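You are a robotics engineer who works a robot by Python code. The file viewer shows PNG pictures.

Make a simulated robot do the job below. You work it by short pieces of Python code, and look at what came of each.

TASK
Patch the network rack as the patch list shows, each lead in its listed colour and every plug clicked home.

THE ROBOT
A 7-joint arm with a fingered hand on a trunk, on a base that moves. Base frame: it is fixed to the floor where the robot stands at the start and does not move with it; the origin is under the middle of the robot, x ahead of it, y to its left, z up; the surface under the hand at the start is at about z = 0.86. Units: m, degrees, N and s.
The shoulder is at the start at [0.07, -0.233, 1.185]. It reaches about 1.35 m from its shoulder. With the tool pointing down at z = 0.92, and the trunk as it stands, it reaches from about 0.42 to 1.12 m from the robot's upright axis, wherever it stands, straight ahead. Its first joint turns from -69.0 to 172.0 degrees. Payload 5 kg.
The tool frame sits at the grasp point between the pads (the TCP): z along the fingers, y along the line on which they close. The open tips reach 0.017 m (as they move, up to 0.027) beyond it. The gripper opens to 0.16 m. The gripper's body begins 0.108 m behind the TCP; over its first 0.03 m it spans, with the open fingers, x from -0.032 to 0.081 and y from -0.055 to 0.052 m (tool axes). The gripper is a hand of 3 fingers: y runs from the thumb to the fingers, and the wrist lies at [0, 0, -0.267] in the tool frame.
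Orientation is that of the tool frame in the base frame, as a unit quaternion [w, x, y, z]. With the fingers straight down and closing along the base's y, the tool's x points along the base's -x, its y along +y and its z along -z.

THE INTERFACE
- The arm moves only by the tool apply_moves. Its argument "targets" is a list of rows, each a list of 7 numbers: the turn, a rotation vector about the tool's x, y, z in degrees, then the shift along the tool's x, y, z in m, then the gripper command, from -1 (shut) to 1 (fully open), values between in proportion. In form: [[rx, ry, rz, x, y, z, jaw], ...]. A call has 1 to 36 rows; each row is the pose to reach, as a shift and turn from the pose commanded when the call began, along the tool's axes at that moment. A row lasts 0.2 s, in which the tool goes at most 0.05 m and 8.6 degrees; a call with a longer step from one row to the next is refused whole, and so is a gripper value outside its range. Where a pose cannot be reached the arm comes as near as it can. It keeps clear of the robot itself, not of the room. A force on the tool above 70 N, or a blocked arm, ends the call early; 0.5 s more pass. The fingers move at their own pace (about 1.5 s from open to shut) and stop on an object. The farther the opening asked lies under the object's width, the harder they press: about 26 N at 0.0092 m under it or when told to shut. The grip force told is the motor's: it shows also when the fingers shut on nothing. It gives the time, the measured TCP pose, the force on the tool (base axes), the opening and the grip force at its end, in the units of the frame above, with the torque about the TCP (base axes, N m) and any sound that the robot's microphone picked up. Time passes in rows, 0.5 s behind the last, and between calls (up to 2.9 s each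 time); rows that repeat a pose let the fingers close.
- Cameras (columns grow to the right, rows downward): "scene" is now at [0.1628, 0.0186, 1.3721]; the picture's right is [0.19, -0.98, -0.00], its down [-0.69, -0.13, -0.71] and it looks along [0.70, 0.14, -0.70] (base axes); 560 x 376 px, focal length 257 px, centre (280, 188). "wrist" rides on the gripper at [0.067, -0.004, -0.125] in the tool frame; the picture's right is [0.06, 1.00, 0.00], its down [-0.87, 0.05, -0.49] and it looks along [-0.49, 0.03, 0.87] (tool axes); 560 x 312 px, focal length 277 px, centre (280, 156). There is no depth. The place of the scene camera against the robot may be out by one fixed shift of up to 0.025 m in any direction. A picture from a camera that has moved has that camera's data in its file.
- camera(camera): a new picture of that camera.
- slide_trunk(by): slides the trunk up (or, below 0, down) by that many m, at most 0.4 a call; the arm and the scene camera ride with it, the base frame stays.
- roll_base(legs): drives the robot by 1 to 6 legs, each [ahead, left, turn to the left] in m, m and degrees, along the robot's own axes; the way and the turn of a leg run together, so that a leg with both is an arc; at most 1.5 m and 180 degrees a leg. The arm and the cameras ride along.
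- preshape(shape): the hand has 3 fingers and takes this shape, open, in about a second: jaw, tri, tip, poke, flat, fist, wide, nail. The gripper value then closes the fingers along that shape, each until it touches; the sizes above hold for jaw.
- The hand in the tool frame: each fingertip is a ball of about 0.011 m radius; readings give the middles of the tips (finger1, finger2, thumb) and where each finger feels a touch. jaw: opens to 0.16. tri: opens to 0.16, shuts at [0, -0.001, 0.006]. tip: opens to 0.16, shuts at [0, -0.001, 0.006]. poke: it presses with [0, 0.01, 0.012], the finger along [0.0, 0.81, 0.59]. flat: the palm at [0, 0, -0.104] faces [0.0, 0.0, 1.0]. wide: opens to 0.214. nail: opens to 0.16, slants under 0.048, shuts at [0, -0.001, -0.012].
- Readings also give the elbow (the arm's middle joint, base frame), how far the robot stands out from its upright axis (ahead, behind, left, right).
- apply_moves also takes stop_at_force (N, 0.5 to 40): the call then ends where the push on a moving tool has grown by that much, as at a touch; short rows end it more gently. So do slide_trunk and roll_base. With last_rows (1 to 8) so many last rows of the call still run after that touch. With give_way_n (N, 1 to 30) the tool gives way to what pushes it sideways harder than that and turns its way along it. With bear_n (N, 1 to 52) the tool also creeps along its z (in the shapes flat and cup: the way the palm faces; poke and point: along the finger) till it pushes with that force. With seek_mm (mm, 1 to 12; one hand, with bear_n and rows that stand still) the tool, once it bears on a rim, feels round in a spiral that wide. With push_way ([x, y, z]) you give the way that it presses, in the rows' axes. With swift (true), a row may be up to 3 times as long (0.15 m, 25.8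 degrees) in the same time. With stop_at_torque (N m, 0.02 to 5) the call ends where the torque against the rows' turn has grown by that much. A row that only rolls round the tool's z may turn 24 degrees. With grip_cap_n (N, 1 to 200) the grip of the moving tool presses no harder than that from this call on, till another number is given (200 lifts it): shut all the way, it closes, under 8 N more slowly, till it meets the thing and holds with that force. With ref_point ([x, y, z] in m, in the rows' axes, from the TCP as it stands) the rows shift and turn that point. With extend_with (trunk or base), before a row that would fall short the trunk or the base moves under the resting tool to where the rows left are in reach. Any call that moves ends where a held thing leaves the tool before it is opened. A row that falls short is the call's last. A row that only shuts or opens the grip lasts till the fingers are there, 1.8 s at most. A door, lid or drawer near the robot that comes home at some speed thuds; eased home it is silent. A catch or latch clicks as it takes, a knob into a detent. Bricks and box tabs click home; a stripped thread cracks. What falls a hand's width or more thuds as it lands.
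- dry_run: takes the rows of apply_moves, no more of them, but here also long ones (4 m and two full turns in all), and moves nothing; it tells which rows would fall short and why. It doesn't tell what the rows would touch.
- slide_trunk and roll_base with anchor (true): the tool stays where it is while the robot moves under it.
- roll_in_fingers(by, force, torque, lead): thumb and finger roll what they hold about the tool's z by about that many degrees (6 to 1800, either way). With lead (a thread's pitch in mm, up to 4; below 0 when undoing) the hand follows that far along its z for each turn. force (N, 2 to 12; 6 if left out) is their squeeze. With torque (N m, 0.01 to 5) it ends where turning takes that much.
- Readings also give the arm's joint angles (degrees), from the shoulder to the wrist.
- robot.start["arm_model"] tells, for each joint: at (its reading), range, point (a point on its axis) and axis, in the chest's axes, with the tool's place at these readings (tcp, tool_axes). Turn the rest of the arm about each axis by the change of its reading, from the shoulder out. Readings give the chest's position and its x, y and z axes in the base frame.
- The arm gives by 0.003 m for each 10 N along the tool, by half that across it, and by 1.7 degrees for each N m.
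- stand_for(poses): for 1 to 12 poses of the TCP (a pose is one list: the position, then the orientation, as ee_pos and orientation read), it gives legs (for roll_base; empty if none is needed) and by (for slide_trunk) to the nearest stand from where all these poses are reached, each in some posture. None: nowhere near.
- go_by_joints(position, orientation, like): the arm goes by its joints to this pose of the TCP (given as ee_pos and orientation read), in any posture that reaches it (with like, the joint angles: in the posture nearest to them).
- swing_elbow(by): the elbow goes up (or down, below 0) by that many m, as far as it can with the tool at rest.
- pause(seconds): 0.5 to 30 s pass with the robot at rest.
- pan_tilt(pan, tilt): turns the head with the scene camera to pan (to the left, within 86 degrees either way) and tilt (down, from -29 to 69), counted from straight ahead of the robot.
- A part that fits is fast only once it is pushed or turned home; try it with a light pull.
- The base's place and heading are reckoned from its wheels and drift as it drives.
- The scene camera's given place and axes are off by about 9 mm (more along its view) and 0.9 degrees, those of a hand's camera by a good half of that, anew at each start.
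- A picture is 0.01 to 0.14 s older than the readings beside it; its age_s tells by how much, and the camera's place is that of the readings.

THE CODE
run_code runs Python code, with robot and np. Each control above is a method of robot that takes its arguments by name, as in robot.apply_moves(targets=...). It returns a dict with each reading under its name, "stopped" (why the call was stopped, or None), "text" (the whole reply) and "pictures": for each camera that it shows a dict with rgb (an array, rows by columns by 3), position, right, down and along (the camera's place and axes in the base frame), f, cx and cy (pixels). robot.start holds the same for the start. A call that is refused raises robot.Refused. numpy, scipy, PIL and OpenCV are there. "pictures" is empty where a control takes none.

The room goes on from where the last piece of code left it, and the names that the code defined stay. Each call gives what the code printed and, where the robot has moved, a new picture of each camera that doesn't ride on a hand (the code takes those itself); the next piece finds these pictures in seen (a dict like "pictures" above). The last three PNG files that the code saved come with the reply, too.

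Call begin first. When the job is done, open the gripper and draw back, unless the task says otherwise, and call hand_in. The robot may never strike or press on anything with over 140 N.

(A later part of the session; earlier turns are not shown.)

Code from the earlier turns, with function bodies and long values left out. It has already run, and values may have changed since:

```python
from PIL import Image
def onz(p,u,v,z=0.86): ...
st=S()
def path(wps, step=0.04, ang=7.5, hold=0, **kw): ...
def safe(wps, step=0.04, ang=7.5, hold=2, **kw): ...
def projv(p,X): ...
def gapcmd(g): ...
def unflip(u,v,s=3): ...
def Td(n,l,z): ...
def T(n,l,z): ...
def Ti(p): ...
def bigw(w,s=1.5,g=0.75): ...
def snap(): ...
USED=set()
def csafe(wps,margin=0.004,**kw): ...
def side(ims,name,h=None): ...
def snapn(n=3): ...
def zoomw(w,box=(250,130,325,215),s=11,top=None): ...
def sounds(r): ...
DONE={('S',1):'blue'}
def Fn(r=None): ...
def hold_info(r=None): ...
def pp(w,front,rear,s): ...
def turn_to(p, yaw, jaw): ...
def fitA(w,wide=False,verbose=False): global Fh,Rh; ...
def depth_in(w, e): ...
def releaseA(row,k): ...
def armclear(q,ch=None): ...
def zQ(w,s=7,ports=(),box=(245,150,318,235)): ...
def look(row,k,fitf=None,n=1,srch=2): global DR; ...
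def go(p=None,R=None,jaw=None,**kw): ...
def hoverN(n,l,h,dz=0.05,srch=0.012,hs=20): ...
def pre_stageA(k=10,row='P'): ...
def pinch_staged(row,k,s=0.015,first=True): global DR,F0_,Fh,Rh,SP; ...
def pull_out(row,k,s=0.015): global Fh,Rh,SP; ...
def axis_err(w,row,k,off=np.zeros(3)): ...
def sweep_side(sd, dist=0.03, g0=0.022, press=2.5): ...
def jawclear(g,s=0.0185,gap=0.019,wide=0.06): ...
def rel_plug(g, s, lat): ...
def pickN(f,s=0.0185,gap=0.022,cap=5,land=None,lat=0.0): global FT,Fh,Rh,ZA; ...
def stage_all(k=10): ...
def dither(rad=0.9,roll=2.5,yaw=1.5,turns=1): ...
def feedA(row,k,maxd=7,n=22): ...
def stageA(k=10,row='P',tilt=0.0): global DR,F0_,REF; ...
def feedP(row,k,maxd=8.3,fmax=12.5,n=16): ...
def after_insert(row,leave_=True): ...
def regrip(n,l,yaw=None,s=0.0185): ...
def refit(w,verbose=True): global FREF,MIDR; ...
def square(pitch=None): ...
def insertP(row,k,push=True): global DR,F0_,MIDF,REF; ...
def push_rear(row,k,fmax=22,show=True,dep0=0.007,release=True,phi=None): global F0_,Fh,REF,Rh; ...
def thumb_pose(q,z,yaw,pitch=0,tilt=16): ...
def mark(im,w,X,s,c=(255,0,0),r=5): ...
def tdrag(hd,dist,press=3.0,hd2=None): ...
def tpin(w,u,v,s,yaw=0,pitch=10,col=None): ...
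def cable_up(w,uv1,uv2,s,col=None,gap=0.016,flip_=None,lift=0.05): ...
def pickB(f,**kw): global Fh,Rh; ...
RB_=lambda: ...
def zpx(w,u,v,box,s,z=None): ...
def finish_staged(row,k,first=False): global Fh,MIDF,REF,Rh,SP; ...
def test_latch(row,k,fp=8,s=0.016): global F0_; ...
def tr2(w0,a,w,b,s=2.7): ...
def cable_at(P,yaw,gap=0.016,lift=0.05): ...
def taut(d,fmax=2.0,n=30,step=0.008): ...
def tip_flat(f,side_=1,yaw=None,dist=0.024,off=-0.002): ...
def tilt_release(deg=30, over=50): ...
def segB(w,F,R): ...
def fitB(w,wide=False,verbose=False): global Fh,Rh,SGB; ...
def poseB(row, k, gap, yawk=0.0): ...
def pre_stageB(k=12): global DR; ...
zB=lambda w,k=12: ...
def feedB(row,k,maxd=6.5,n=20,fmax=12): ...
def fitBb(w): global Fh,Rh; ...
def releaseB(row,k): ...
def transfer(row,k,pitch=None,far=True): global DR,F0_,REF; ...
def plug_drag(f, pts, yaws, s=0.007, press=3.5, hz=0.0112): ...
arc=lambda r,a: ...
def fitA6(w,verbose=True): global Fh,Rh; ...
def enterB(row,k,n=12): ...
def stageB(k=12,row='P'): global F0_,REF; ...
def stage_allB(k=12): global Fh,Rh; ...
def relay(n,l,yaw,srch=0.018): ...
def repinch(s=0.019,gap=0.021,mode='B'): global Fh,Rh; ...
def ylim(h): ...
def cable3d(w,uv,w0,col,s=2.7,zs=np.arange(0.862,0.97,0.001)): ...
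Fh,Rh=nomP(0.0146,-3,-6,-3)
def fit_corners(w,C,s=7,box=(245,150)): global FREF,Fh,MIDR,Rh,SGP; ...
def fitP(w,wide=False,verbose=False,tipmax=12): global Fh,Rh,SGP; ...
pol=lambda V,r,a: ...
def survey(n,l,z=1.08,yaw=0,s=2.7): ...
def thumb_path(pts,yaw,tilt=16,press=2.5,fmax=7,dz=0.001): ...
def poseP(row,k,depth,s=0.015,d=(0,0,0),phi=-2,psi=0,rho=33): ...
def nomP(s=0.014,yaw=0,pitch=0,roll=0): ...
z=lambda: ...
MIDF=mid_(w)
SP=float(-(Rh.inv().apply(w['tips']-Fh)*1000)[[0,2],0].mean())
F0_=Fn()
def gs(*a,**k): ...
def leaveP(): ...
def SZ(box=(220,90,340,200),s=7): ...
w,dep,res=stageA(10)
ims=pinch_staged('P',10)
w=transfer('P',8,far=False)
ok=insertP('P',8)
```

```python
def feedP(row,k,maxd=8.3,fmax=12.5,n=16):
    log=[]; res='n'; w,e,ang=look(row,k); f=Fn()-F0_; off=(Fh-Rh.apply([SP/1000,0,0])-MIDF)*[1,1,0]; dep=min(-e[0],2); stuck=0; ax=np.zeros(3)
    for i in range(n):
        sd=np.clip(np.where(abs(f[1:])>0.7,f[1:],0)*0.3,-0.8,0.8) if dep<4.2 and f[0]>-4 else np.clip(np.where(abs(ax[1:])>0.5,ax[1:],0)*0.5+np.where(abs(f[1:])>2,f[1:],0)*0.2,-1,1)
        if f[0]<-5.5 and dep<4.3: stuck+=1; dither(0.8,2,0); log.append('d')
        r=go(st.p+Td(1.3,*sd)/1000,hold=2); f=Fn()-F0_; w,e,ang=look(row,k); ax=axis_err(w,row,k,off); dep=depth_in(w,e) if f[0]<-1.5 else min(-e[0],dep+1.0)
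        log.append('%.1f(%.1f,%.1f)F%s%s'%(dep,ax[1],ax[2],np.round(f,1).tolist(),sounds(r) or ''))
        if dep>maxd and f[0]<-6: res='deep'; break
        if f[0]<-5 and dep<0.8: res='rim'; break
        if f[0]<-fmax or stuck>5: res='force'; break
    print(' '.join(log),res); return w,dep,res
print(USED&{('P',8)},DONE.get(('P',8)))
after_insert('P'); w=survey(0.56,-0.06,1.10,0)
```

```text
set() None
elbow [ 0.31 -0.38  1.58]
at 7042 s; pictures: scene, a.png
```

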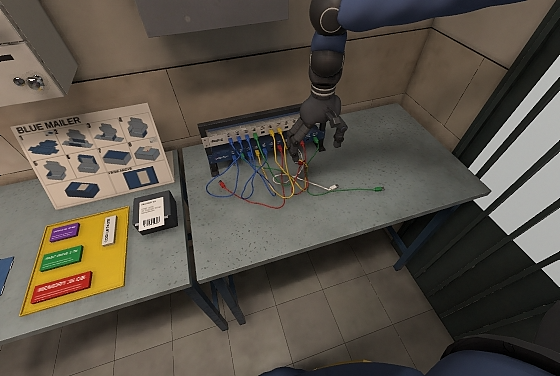

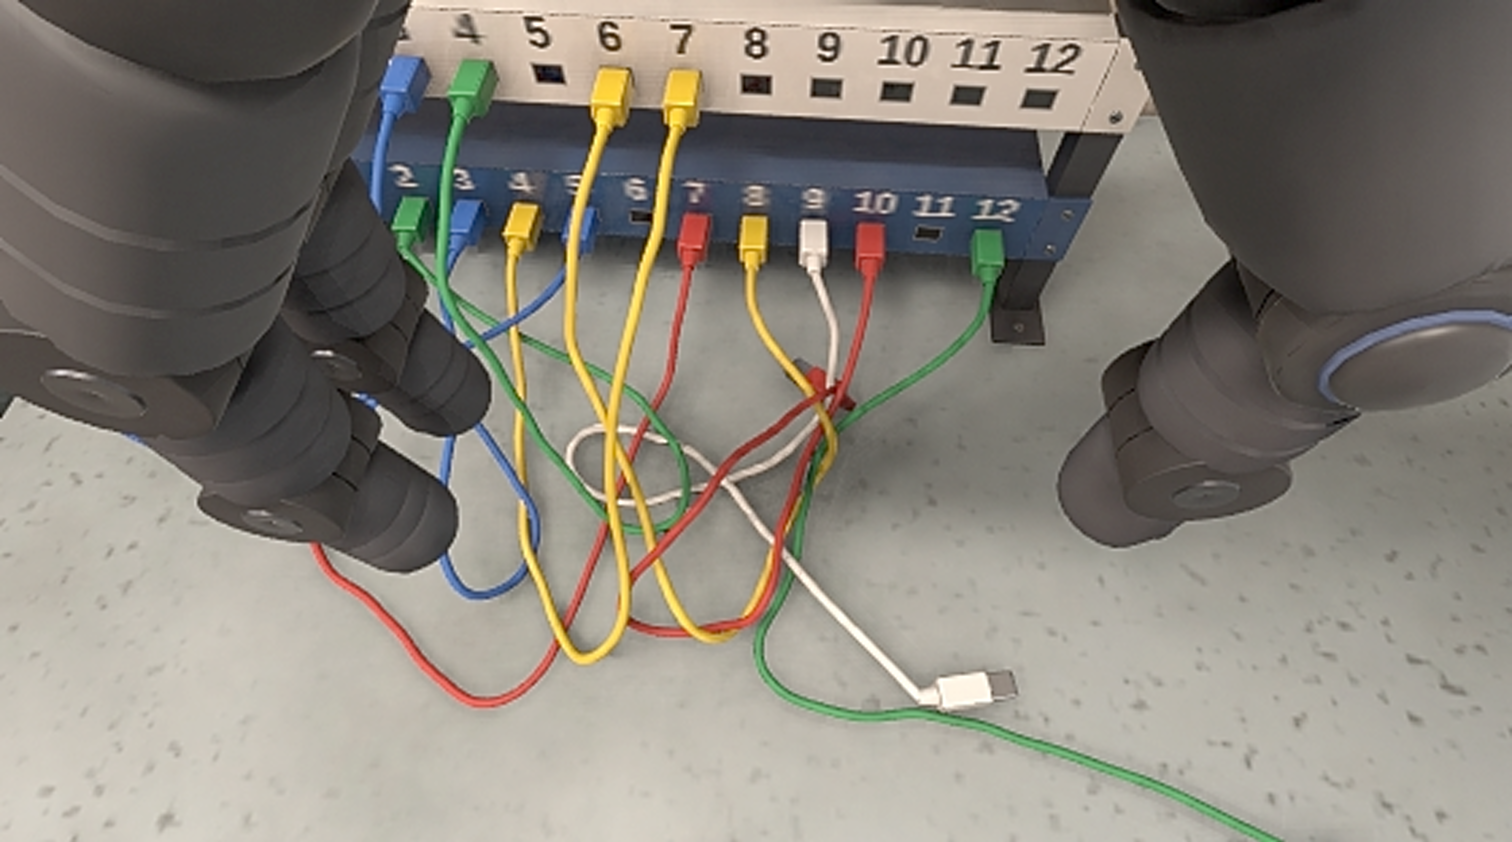

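```python
wA=survey(0.64,-0.06,1.05,0); a=bigw(wA,1.4); wB=survey(0.63,-0.09,1.05,-60); side([a,bigw(wB,1.4)],'b.png')
```

```text
elbow [ 0.35 -0.34  1.56]
elbow [ 0.33 -0.37  1.53]
at 7049 s; pictures: scene, a.png, b.png
```

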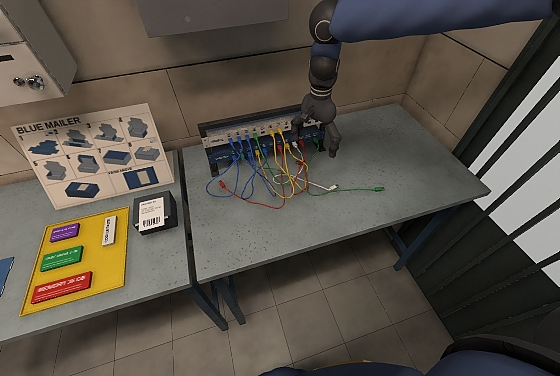

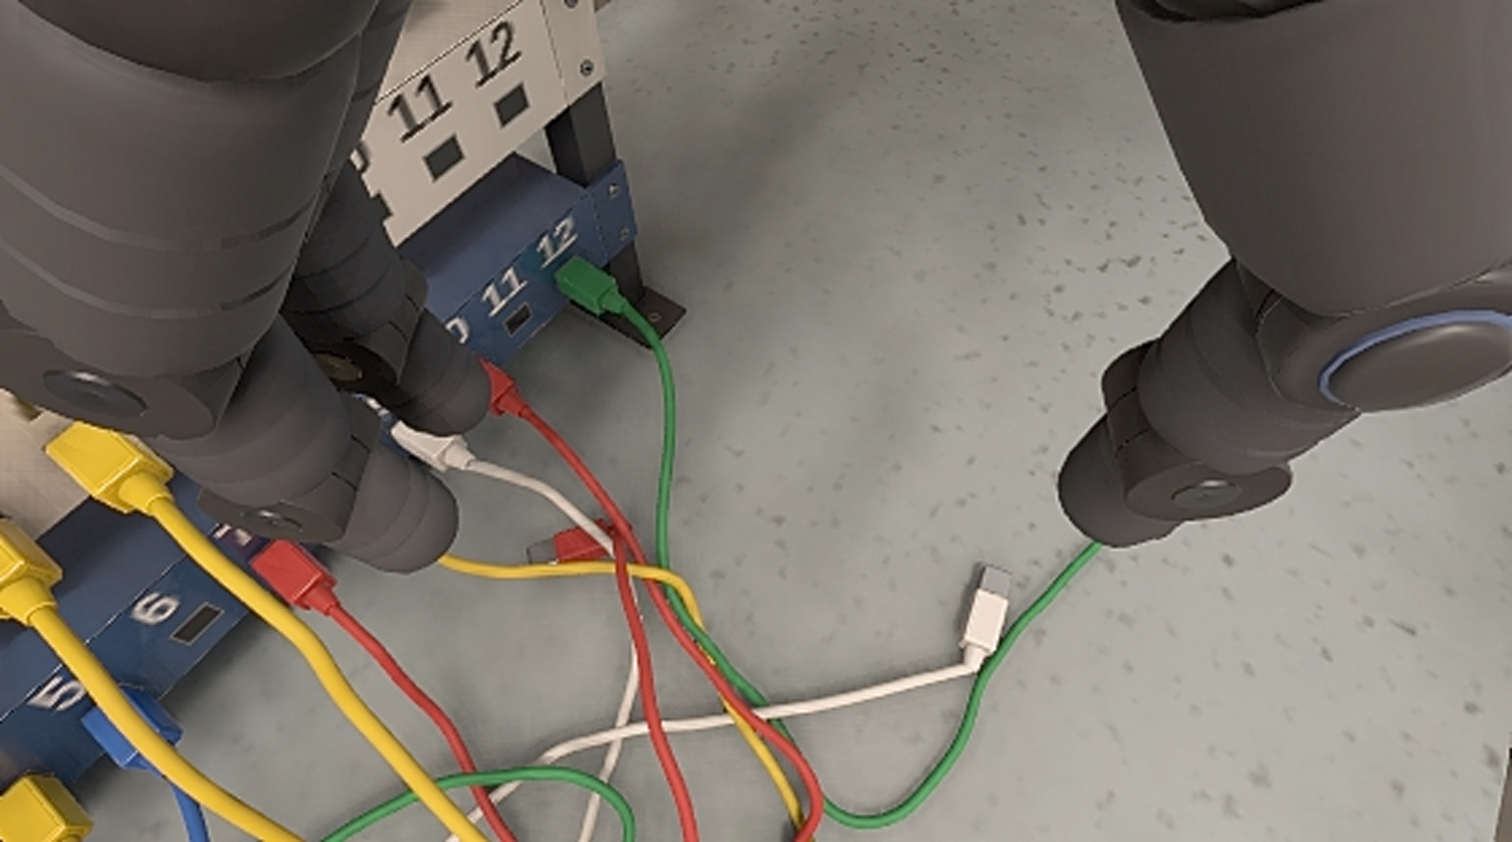

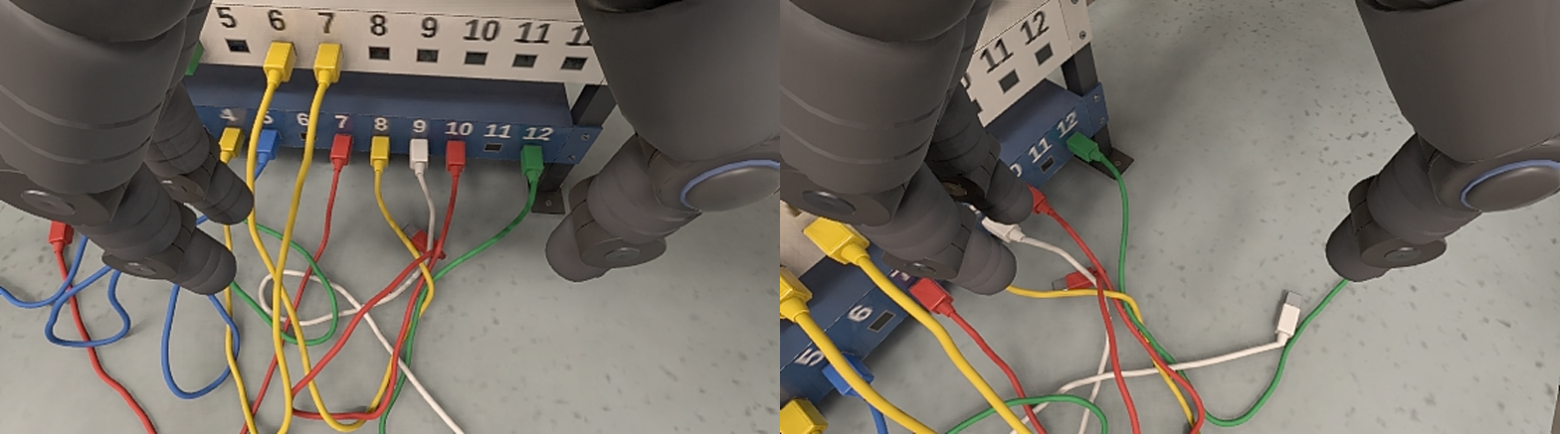

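```python
def on_poly(w1,uv,s1,w2,poly,s2):
    zs=np.arange(0.86,1.0,0.0005); X=np.array([onz(w1,*unflip(*uv,s1),z) for z in zs]); p=projv(w2,X); Q=np.array([unflip(*q,s2) for q in poly]); Q=np.concatenate([np.linspace(a,b,40) for a,b in zip(Q[:-1],Q[1:])])
    d=np.linalg.norm(p[:,None]-Q[None],axis=2).min(1); return Ti(X[d.argmin()]).round(4),d.min().round(2)
poly=[(617,540),(625,590),(643,660),(655,730),(678,780),(692,840)]
for uv in((420,262),(400,279),(380,297),(360,318),(340,340)): print(uv,on_poly(wA,uv,1.4,wB,poly,2.7))
print('F',[on_poly(wA,uv,1.4,wB,[(170,510),(230,580),(310,645),(380,735),(480,838)],2.7) for uv in((305,150),(295,200),(285,250))])
```

```text
(420, 262) (array([ 0.6863, -0.0777,  0.913 ]), np.float64(0.09))
(400, 279) (array([ 0.6672, -0.0635,  0.9265]), np.float64(0.26))
(380, 297) (array([ 0.6513, -0.0511,  0.9345]), np.float64(0.22))
(360, 318) (array([ 0.6372, -0.0394,  0.934 ]), np.float64(0.23))
(340, 340) (array([ 0.6206, -0.0301,  0.9465]), np.float64(0.26))
F [(array([ 0.7161, -0.0046,  0.9995]), np.float64(7.55)), (array([ 0.6828, -0.0041,  0.9975]), np.float64(0.12)), (array([0.6598, 0.0008, 0.982 ]), np.float64(0.22))]
at 7049 s; pictures: none, as the robot has not moved
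```

```python
C=T(0.655,-0.054,0.923); j=gapcmd(0.026); wp=turn_to(C+[0,0,0.10],-38,j); csafe(wp,stop_at_force=3,hold=1); gs(C+[0,0,0.035],step=0.01,hold=3,f=3); w1=snapn(2); side([bigw(w1,2.4)],'a.png'); print(Fn().round(1)); print(unflip(0,0,2.4), (np.array([560,312])-projv(w1,T(0.655,-0.054,0.933)))*2.4)
```

```text
[-0.   0.1  0.2]
(560.0, 312.0) [676.1694 444.3954]
at 7055 s; pictures: scene, a.png
```

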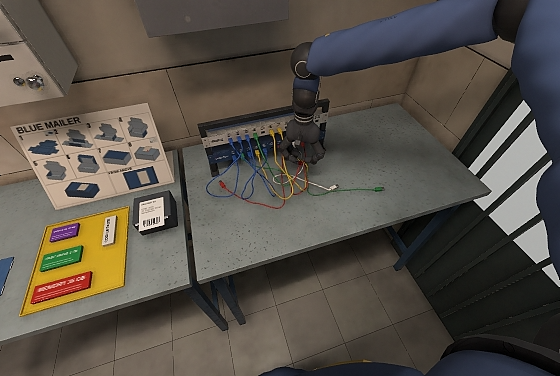

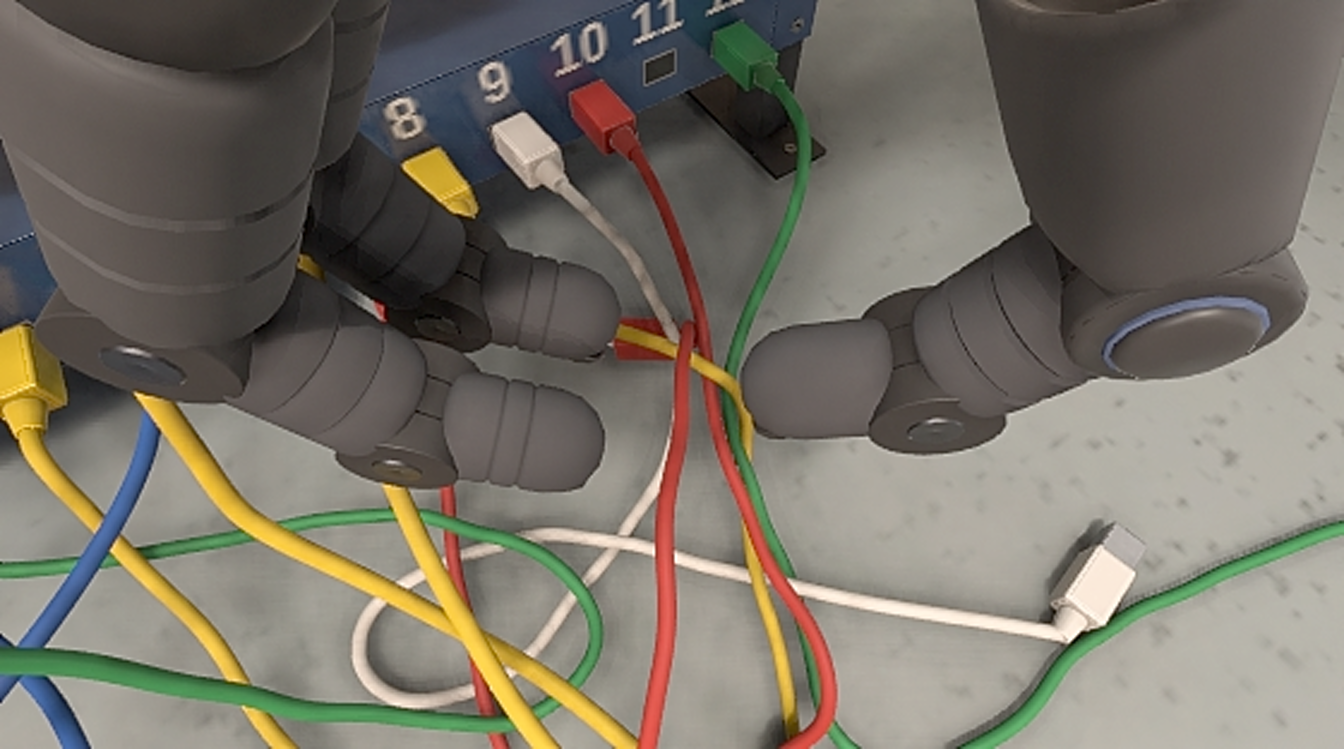

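```python
gs(C+[0,0,0.001],step=0.008,hold=2,f=3); a=bigw(snap(),1.4); go(jaw=-1,hold=6,grip_cap_n=4); hold_info(); b=bigw(snap(),1.4); side([a,b],'a.png'); print(Fn().round(1))
```

```text
gap 0.0 F 4.2 [  6.3   6.2 -12.9] []
[-0.1  0.1  0.5]
at 7060 s; pictures: scene, a.png
```

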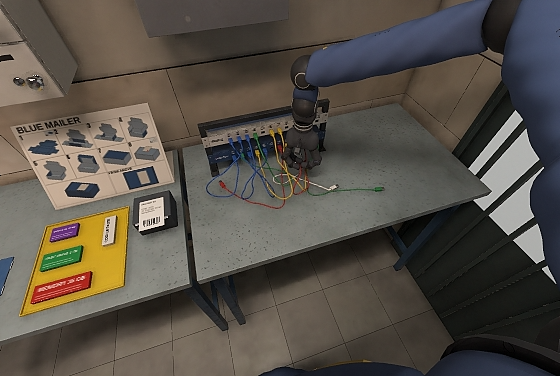

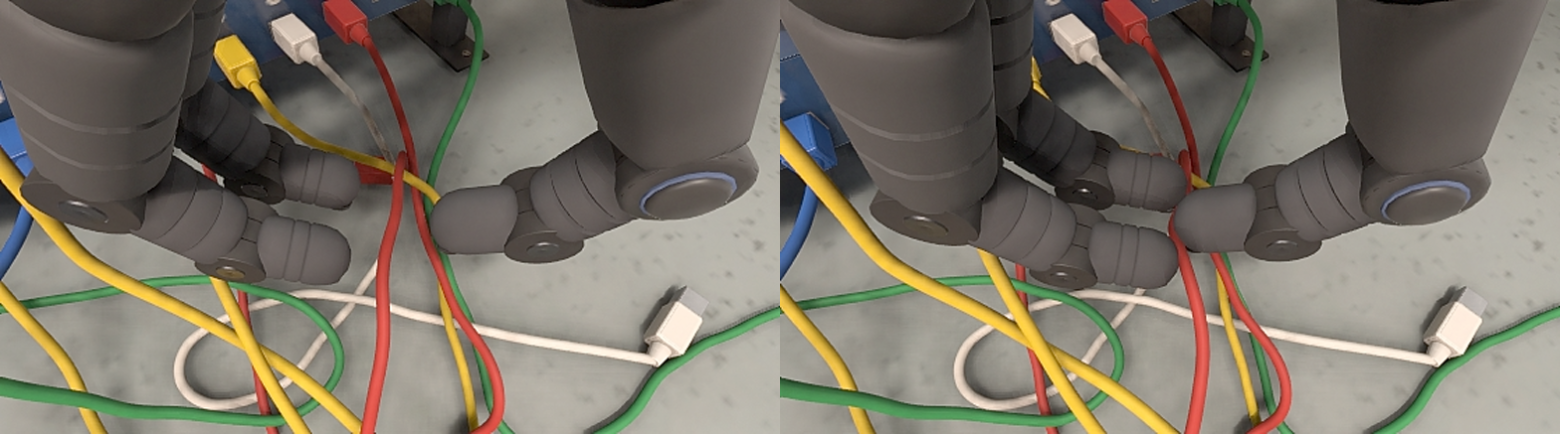

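```python
gs(st.p+Td(0.012,-0.03,0.04),step=0.008,hold=1,f=3); a=bigw(snap(),1.4); print(Fn().round(1)); gs(st.p+Td(-0.01,-0.01,0.06),step=0.008,hold=3,f=3); print(Fn().round(1),Ti(st.p)); side([a,bigw(snap(),1.4)],'a.png'); side([SZ((230,100,400,220),7)],'b.png')
```

```text
[-0.1 -0.3 -1.2]
[ 0.1 -0.  -1.6] [ 0.657 -0.094  1.024]
at 7066 s; pictures: scene, a.png, b.png
```

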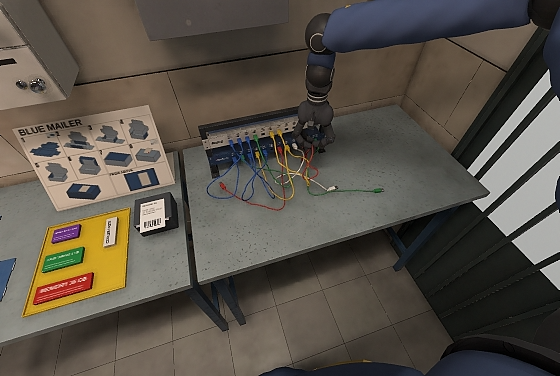

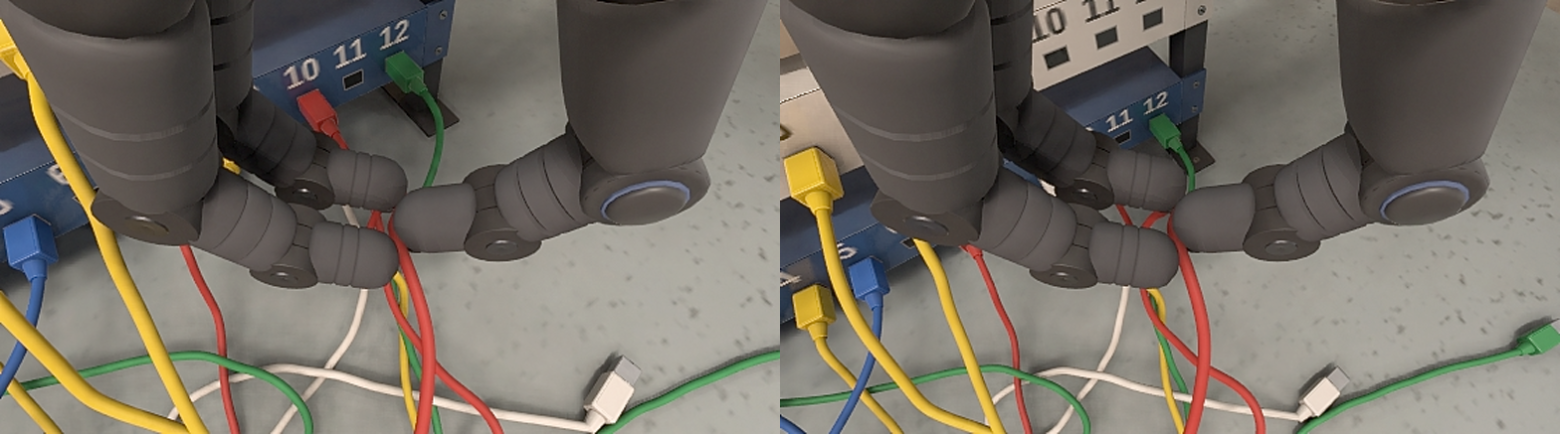

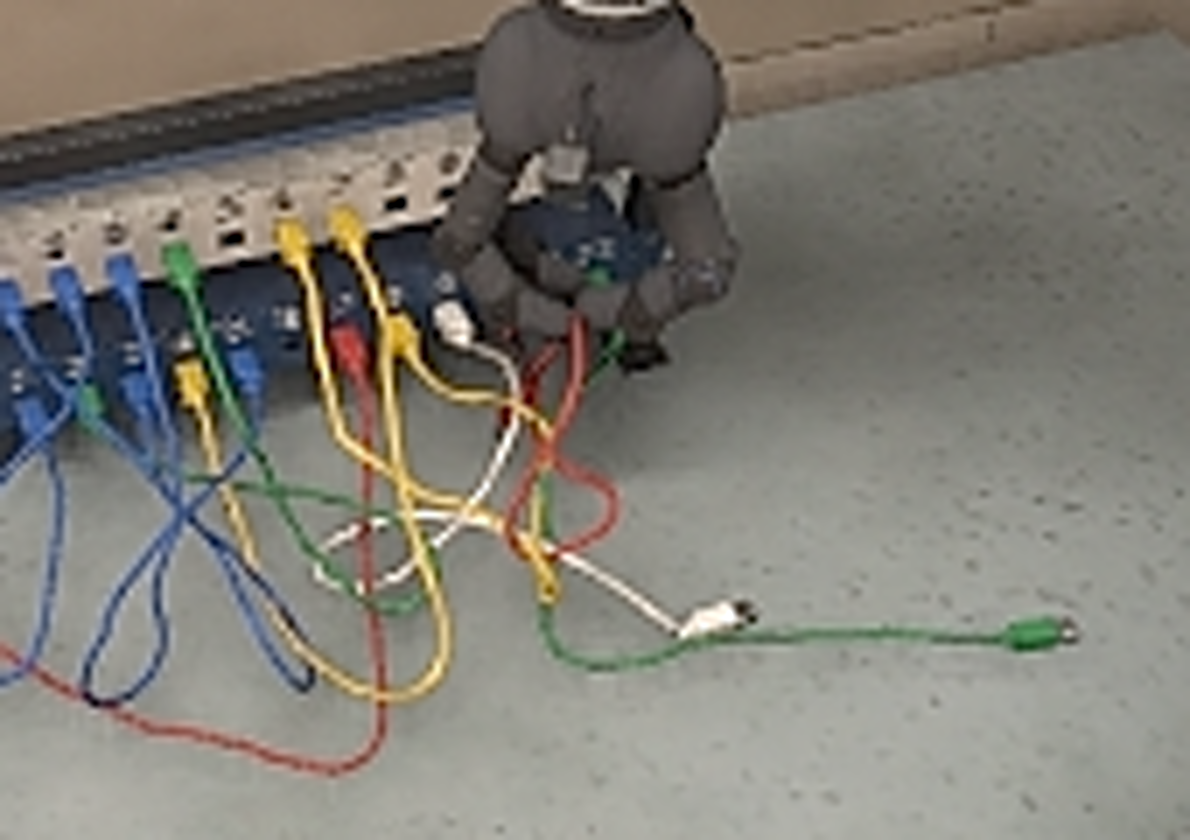

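```python
gs(st.p+Td(0.025,-0.045,0.0),step=0.008,hold=3,f=2.5); print(Fn().round(1),Ti(st.p)); side([bigw(snap(),1.7),SZ((250,100,370,210),4.8)],'a.png')
```

```text
[ 0.3  0.4 -1. ] [ 0.682 -0.139  1.024]
at 7069 s; pictures: scene, a.png
```

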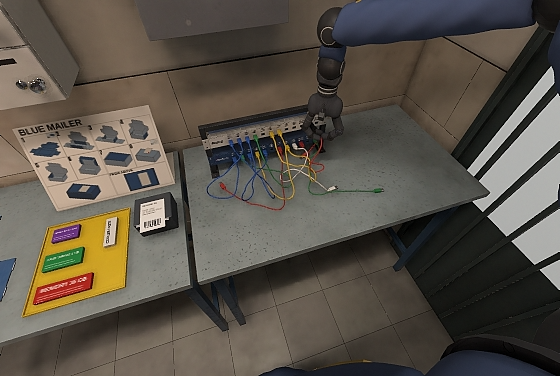

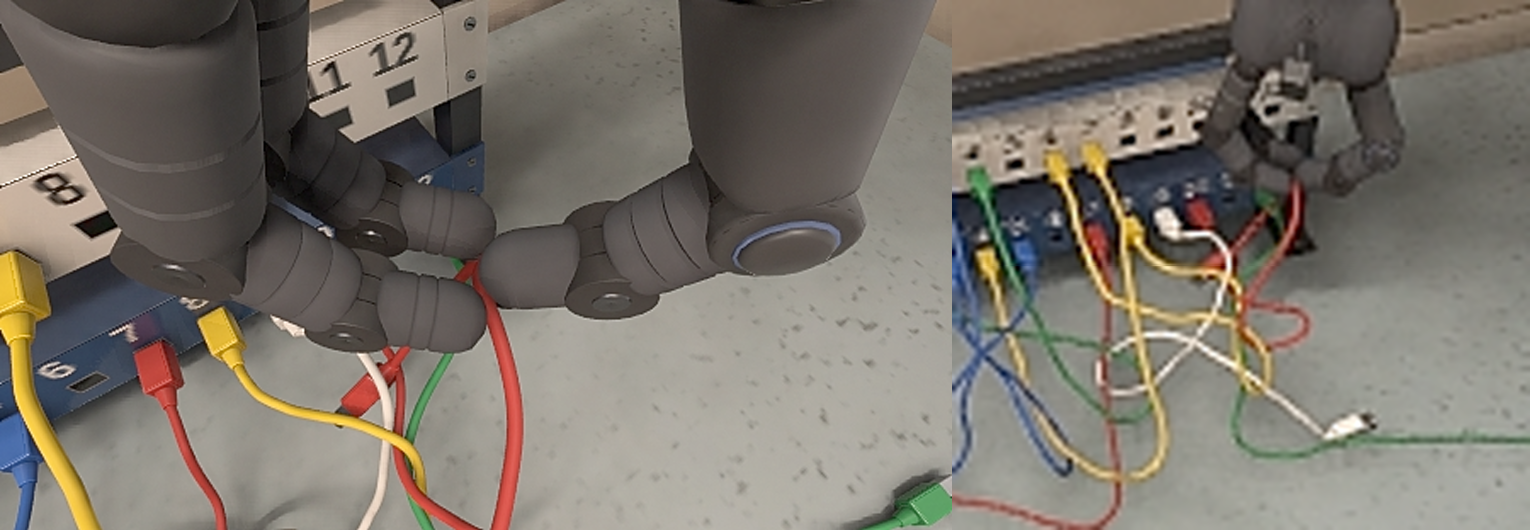

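```python
gs(st.p+Td(0.0,-0.04,0.015),step=0.008,hold=4,f=2.5); print(Fn().round(1),Ti(st.p)); side([bigw(snap(),1.7),SZ((250,100,370,210),4.8)],'a.png')
```

```text
[-0.   0.3 -0.2] [ 0.682 -0.179  1.039]
at 7072 s; pictures: scene, a.png
```

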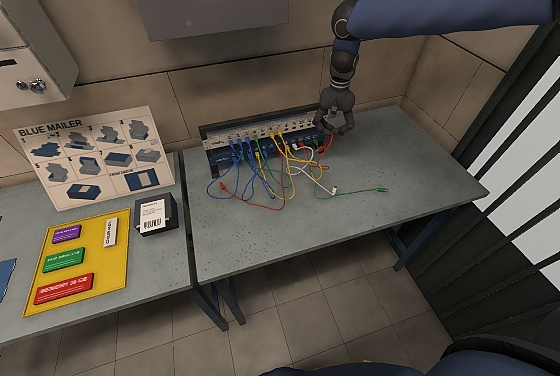

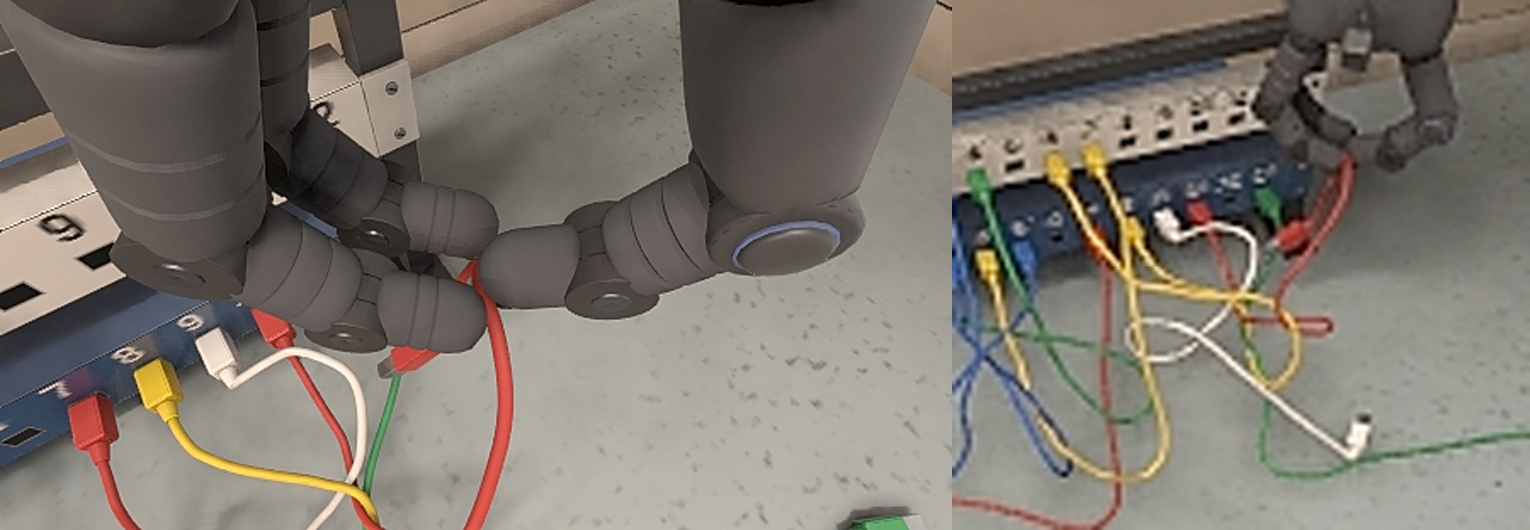

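```python
safe(turn_to(T(0.615,-0.27,1.005),-85,-1),step=0.012,stop_at_force=2.5,hold=8); print(Fn().round(1),Ti(st.p)); side([bigw(snap(),1.7),SZ((270,100,400,215),4.6)],'a.png')
```

```text
[ 0.2  0.5 -0.3] [ 0.615 -0.27   1.005]
at 7080 s; pictures: scene, a.png
```

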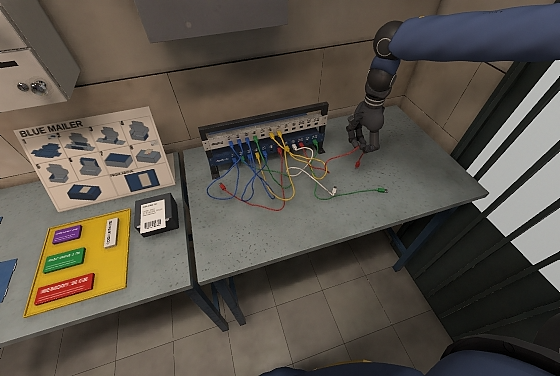

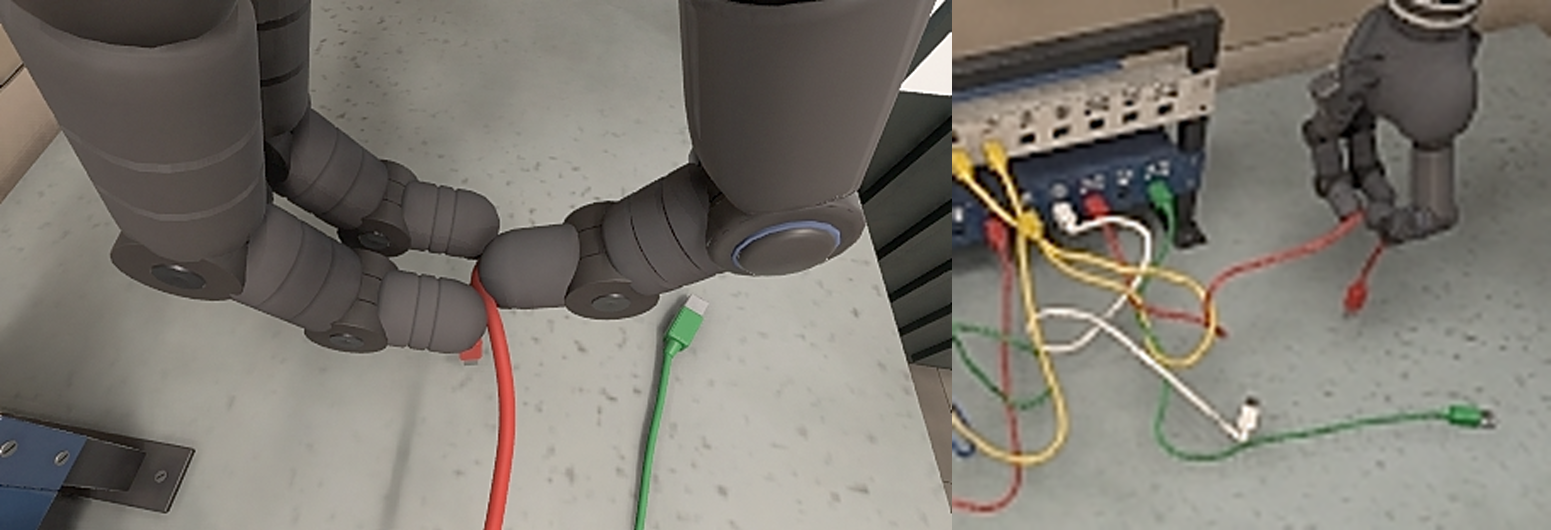

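```python
gs(T(0.615,-0.295,0.99),step=0.008,hold=5,f=2.5); r=path([(T(0.615,-0.29,0.965),st.R,-1),(T(0.615,-0.235,0.905),st.R,-1),(T(0.615,-0.205,0.87),st.R,-1)],step=0.006,hold=2,stop_at_force=4); a=bigw(snap(),1.4)
go(jaw=gapcmd(0.06),hold=5); gs(st.p+[0,0,0.03],hold=2); gs(st.p+[0,0,0.05],hold=0); w=survey(0.58,-0.24,1.04,0)
```

```text
elbow [ 0.23 -0.45  1.54]
at 7101 s; pictures: scene, a.png
```

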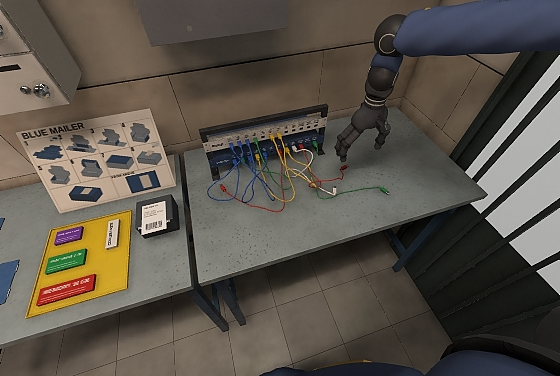

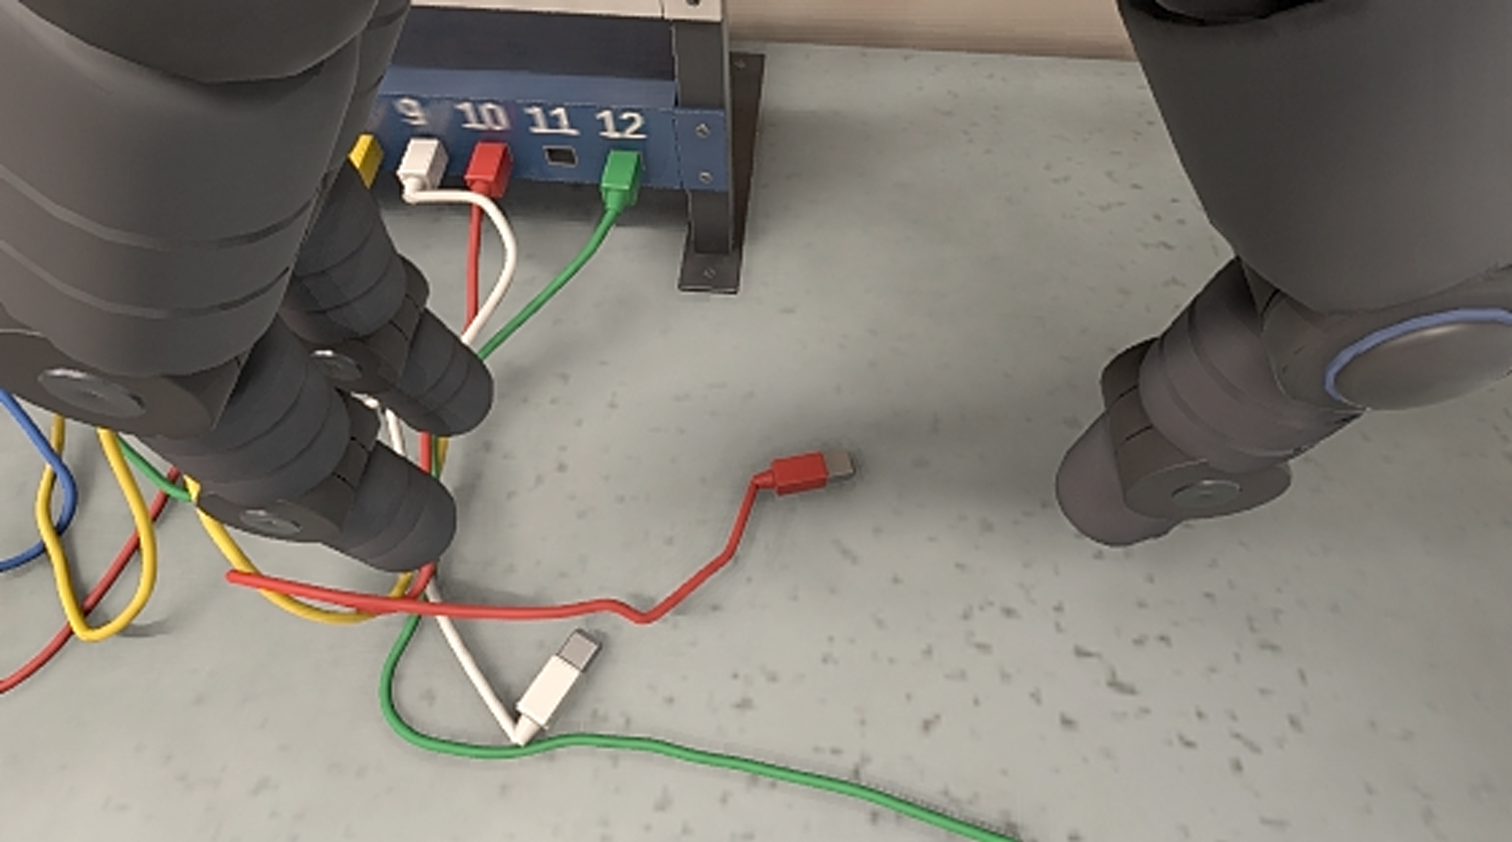

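```python
g=pp(w,(826,467),(777,473),2.7); print(g)
w,f=hoverN(*g); print(f); side([bigw(w,2.0)],'a.png')
```

```text
(np.float64(0.6622), np.float64(-0.267), np.float64(-79.1))
flat (0.663, -0.267, -74.9, 974.9, 0) side (0.6627, -0.266, -74.5, 870.1, 90)
(0.663, -0.267, -74.9, 974.9, 0)
at 7106 s; pictures: scene, a.png
```

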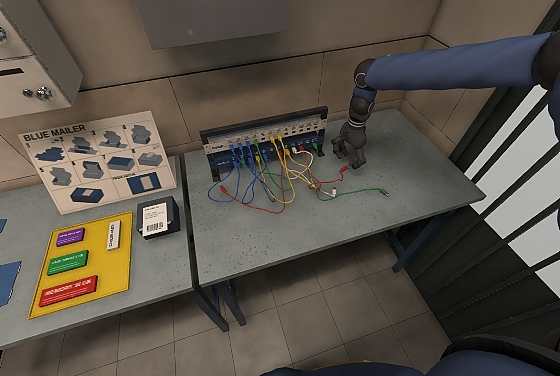

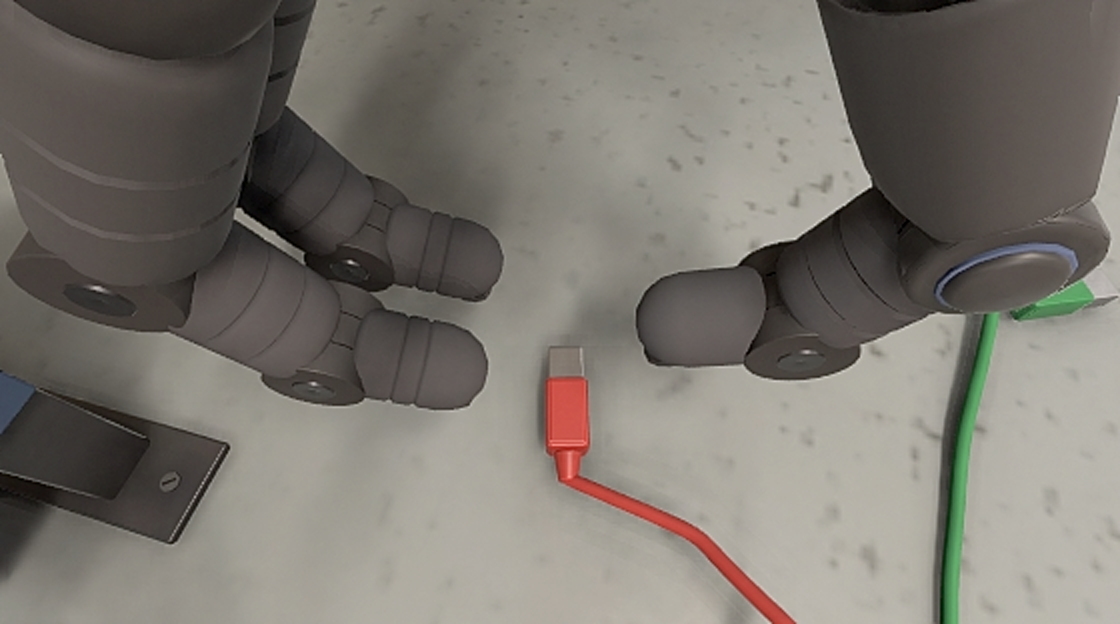

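```python
w=pickN((*f[:4],0),s=0.0195); a=np.array(Image.open('a.png')); go(jaw=-1,hold=2,grip_cap_n=10)
safe(turn_to(T(0.64,-0.20,0.98),-30,-1),step=0.02,stop_at_force=3,hold=0); w=pre_stageA(10); w,dep,res=stageA(10); print(dep,res); side([a[:,500:],zoomw(w,(230,80,350,200),3.5,200),bigw(w,1.35)],'a.png')
```

```text
corr [-0.3  1.6  0. ] (0.6627, -0.2667, -73.9, 1162.4, 0)
down z 0.8583 [ 0.5 -1.2  3.7] gap 0.0222 F 0.1 [ 21.7  21.1 -21.9] [[16.0, 22.0, -2.0], [-14.0, 19.0, -2.0], [-0.0, -22.0, -2.0]]
gap 0.0091 F 4.9 [ 12.6  14.3 -16.9] [[13.0, 7.0, -8.0], [-14.0, 9.0, -9.0], [-2.0, -8.0, -12.0]]
gap 0.0087 F 5.2 [ 12.6  14.3 -16.9] [[12.0, 5.0, -9.0], [-15.0, 6.0, -12.0], [-2.0, -7.0, -13.0]]
top fit 7.54 [-19.   -1.5  -6.7] [-6.6  0.8 -0.8]
anchor [ 2.6 -1.9  1.2] [ 1.1 83.3]
top fit 8.00 [-19.2  -1.7  -6.8] [-9.2  1.4 -0.8]
approach [12.5, 0.4, -0.5] [2.0, 0.1, -0.0] [-1.1  1.6 -1.5]
-0.3(0.1,-0.3)F[-0.9, -0.1, 0.1] 1.2(0.4,-0.3)F[-0.9, 0.1, -0.0] 1.6(0.2,0.5)F[-0.8, 0.2, 0.2] 2.0(-0.6,0.4)F[-2.1, -0.3, -0.4] 2.9(-0.3,0.2)F[-4.0, -0.6, 0.2] 3.4(-0.5,0.4)F[-5.1, -0.3, -0.1] d 3.8(-0.4,1.1)F[-3.5, -0.4, 0.6] 4.2(-0.5,1.1)F[-5.9, 0.5, 1.4] d 5.8(-0.6,0.3)F[-5.3, -1.1, 1.6] 6.3(-0.6,-0.1)F[-8.6, -0.6, 1.2] 6.8(-0.7,0.0)F[-10.2, -0.4, 1.3] 6.9(-0.5,0.6)F[-11.1, -1.4, 2.0] 7.3(-0.6,0.2)F[-11.3, -0.9, 2.1] deep
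gap 0.0054 F 9.5 [ 11.3  13.1 -17.8] [[14.0, 5.0, -6.0], [-14.0, 5.0, -12.0], [-2.0, -7.0, -13.0]]
7.3427390848952605 deep
at 7149 s; pictures: scene, a.png
```

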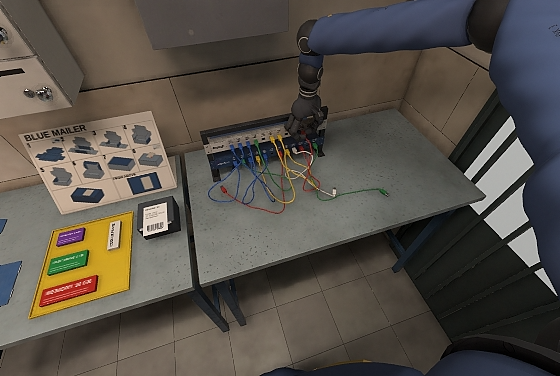

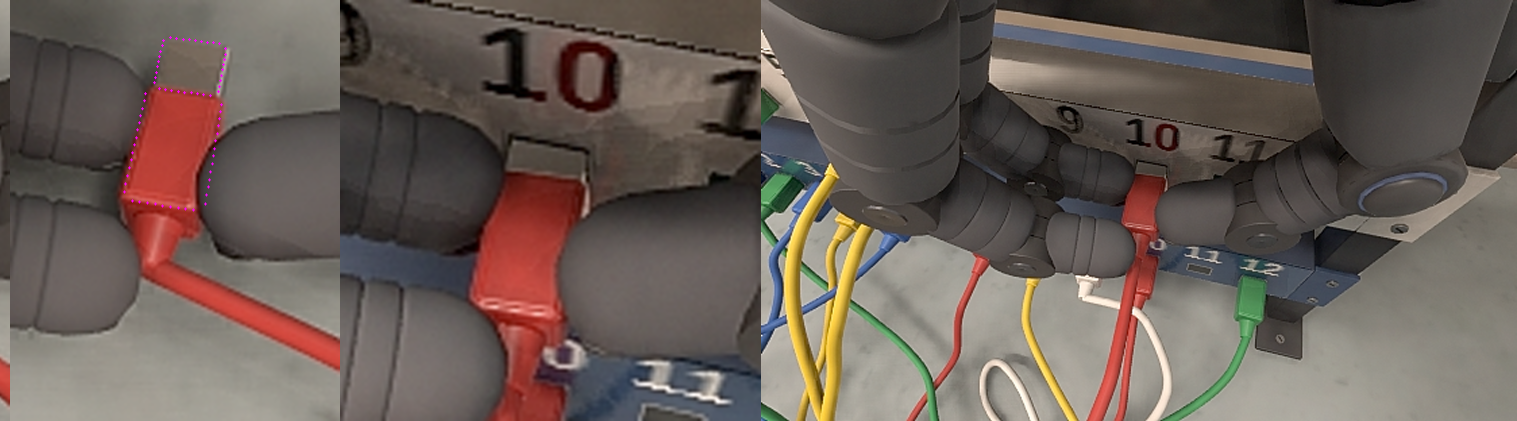

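```python
releaseA('P',10); ims=pinch_staged('P',10,s=0.016); w=pull_out('P',10,s=0.016); side(ims+[zQ(w,5)],'b.png'); print(Fn().round(1)); w=transfer('P',8,far=False); print(Fn().round(1),armclear(st.r['joint angles']))
```

```text
rack [1.7 0.  1.9] [ 1.2 40.9] plug 10.7 [ 0.3  0.1 -0.1  0.9  3.9 -1.3]
rack [ 2.7 -1.   2.7] [ 1.3 34.5] plug 9.9 [-0.7 -0.1  0.2  3.1  3.3 -1. ]
corr [ 3.2 -3.9  1.2] depth 5.0
rack [ 3.3 -1.6  1.6] [ 1.2 34.1] plug 9.0 [ 0.5 -0.2  0.3  3.8  3.2 -0.3]
corr [ 0.4 -0.5 -0.1] depth 5.5
gap 0.0031 F 9.7 [ 12.7   3.3 -13.1] [[12.0, 6.0, 6.0], None, [4.0, -5.0, 5.0]]
[np.float64(4.8), np.float64(8.3), np.float64(12.6), np.float64(0.3), np.float64(-0.1)] gap 0.0 F 9.9 [ 14.6   2.6 -11. ] [[12.0, 8.0, 7.0], None, [3.0, -2.0, 5.0]]
pinch fit 0.70 [16.6  0.9  1.6] [ 7.3 -7.1 -1.8]
[-0.1 -0.2 -0.1]
gap 0.0 F 10.2 [ 15.5   2.6 -11. ] [[11.0, 7.0, 7.0], None, [4.0, -3.0, 5.0]]
anchor [-0.6  0.5  2.3] [ 1.4 31.4]
pinch fit 0.73 [16.6  0.8  2. ] [ 5.9 -7.4 -2.5]
gap 0.0 F 10.2 [ 15.5   2.6 -11. ] [[11.0, 7.0, 7.0], None, [4.0, -3.0, 5.0]]
[ 0.5 -0.2  0.4] 0.013364411044490349
at 7189 s; pictures: scene, b.png, a.png
```

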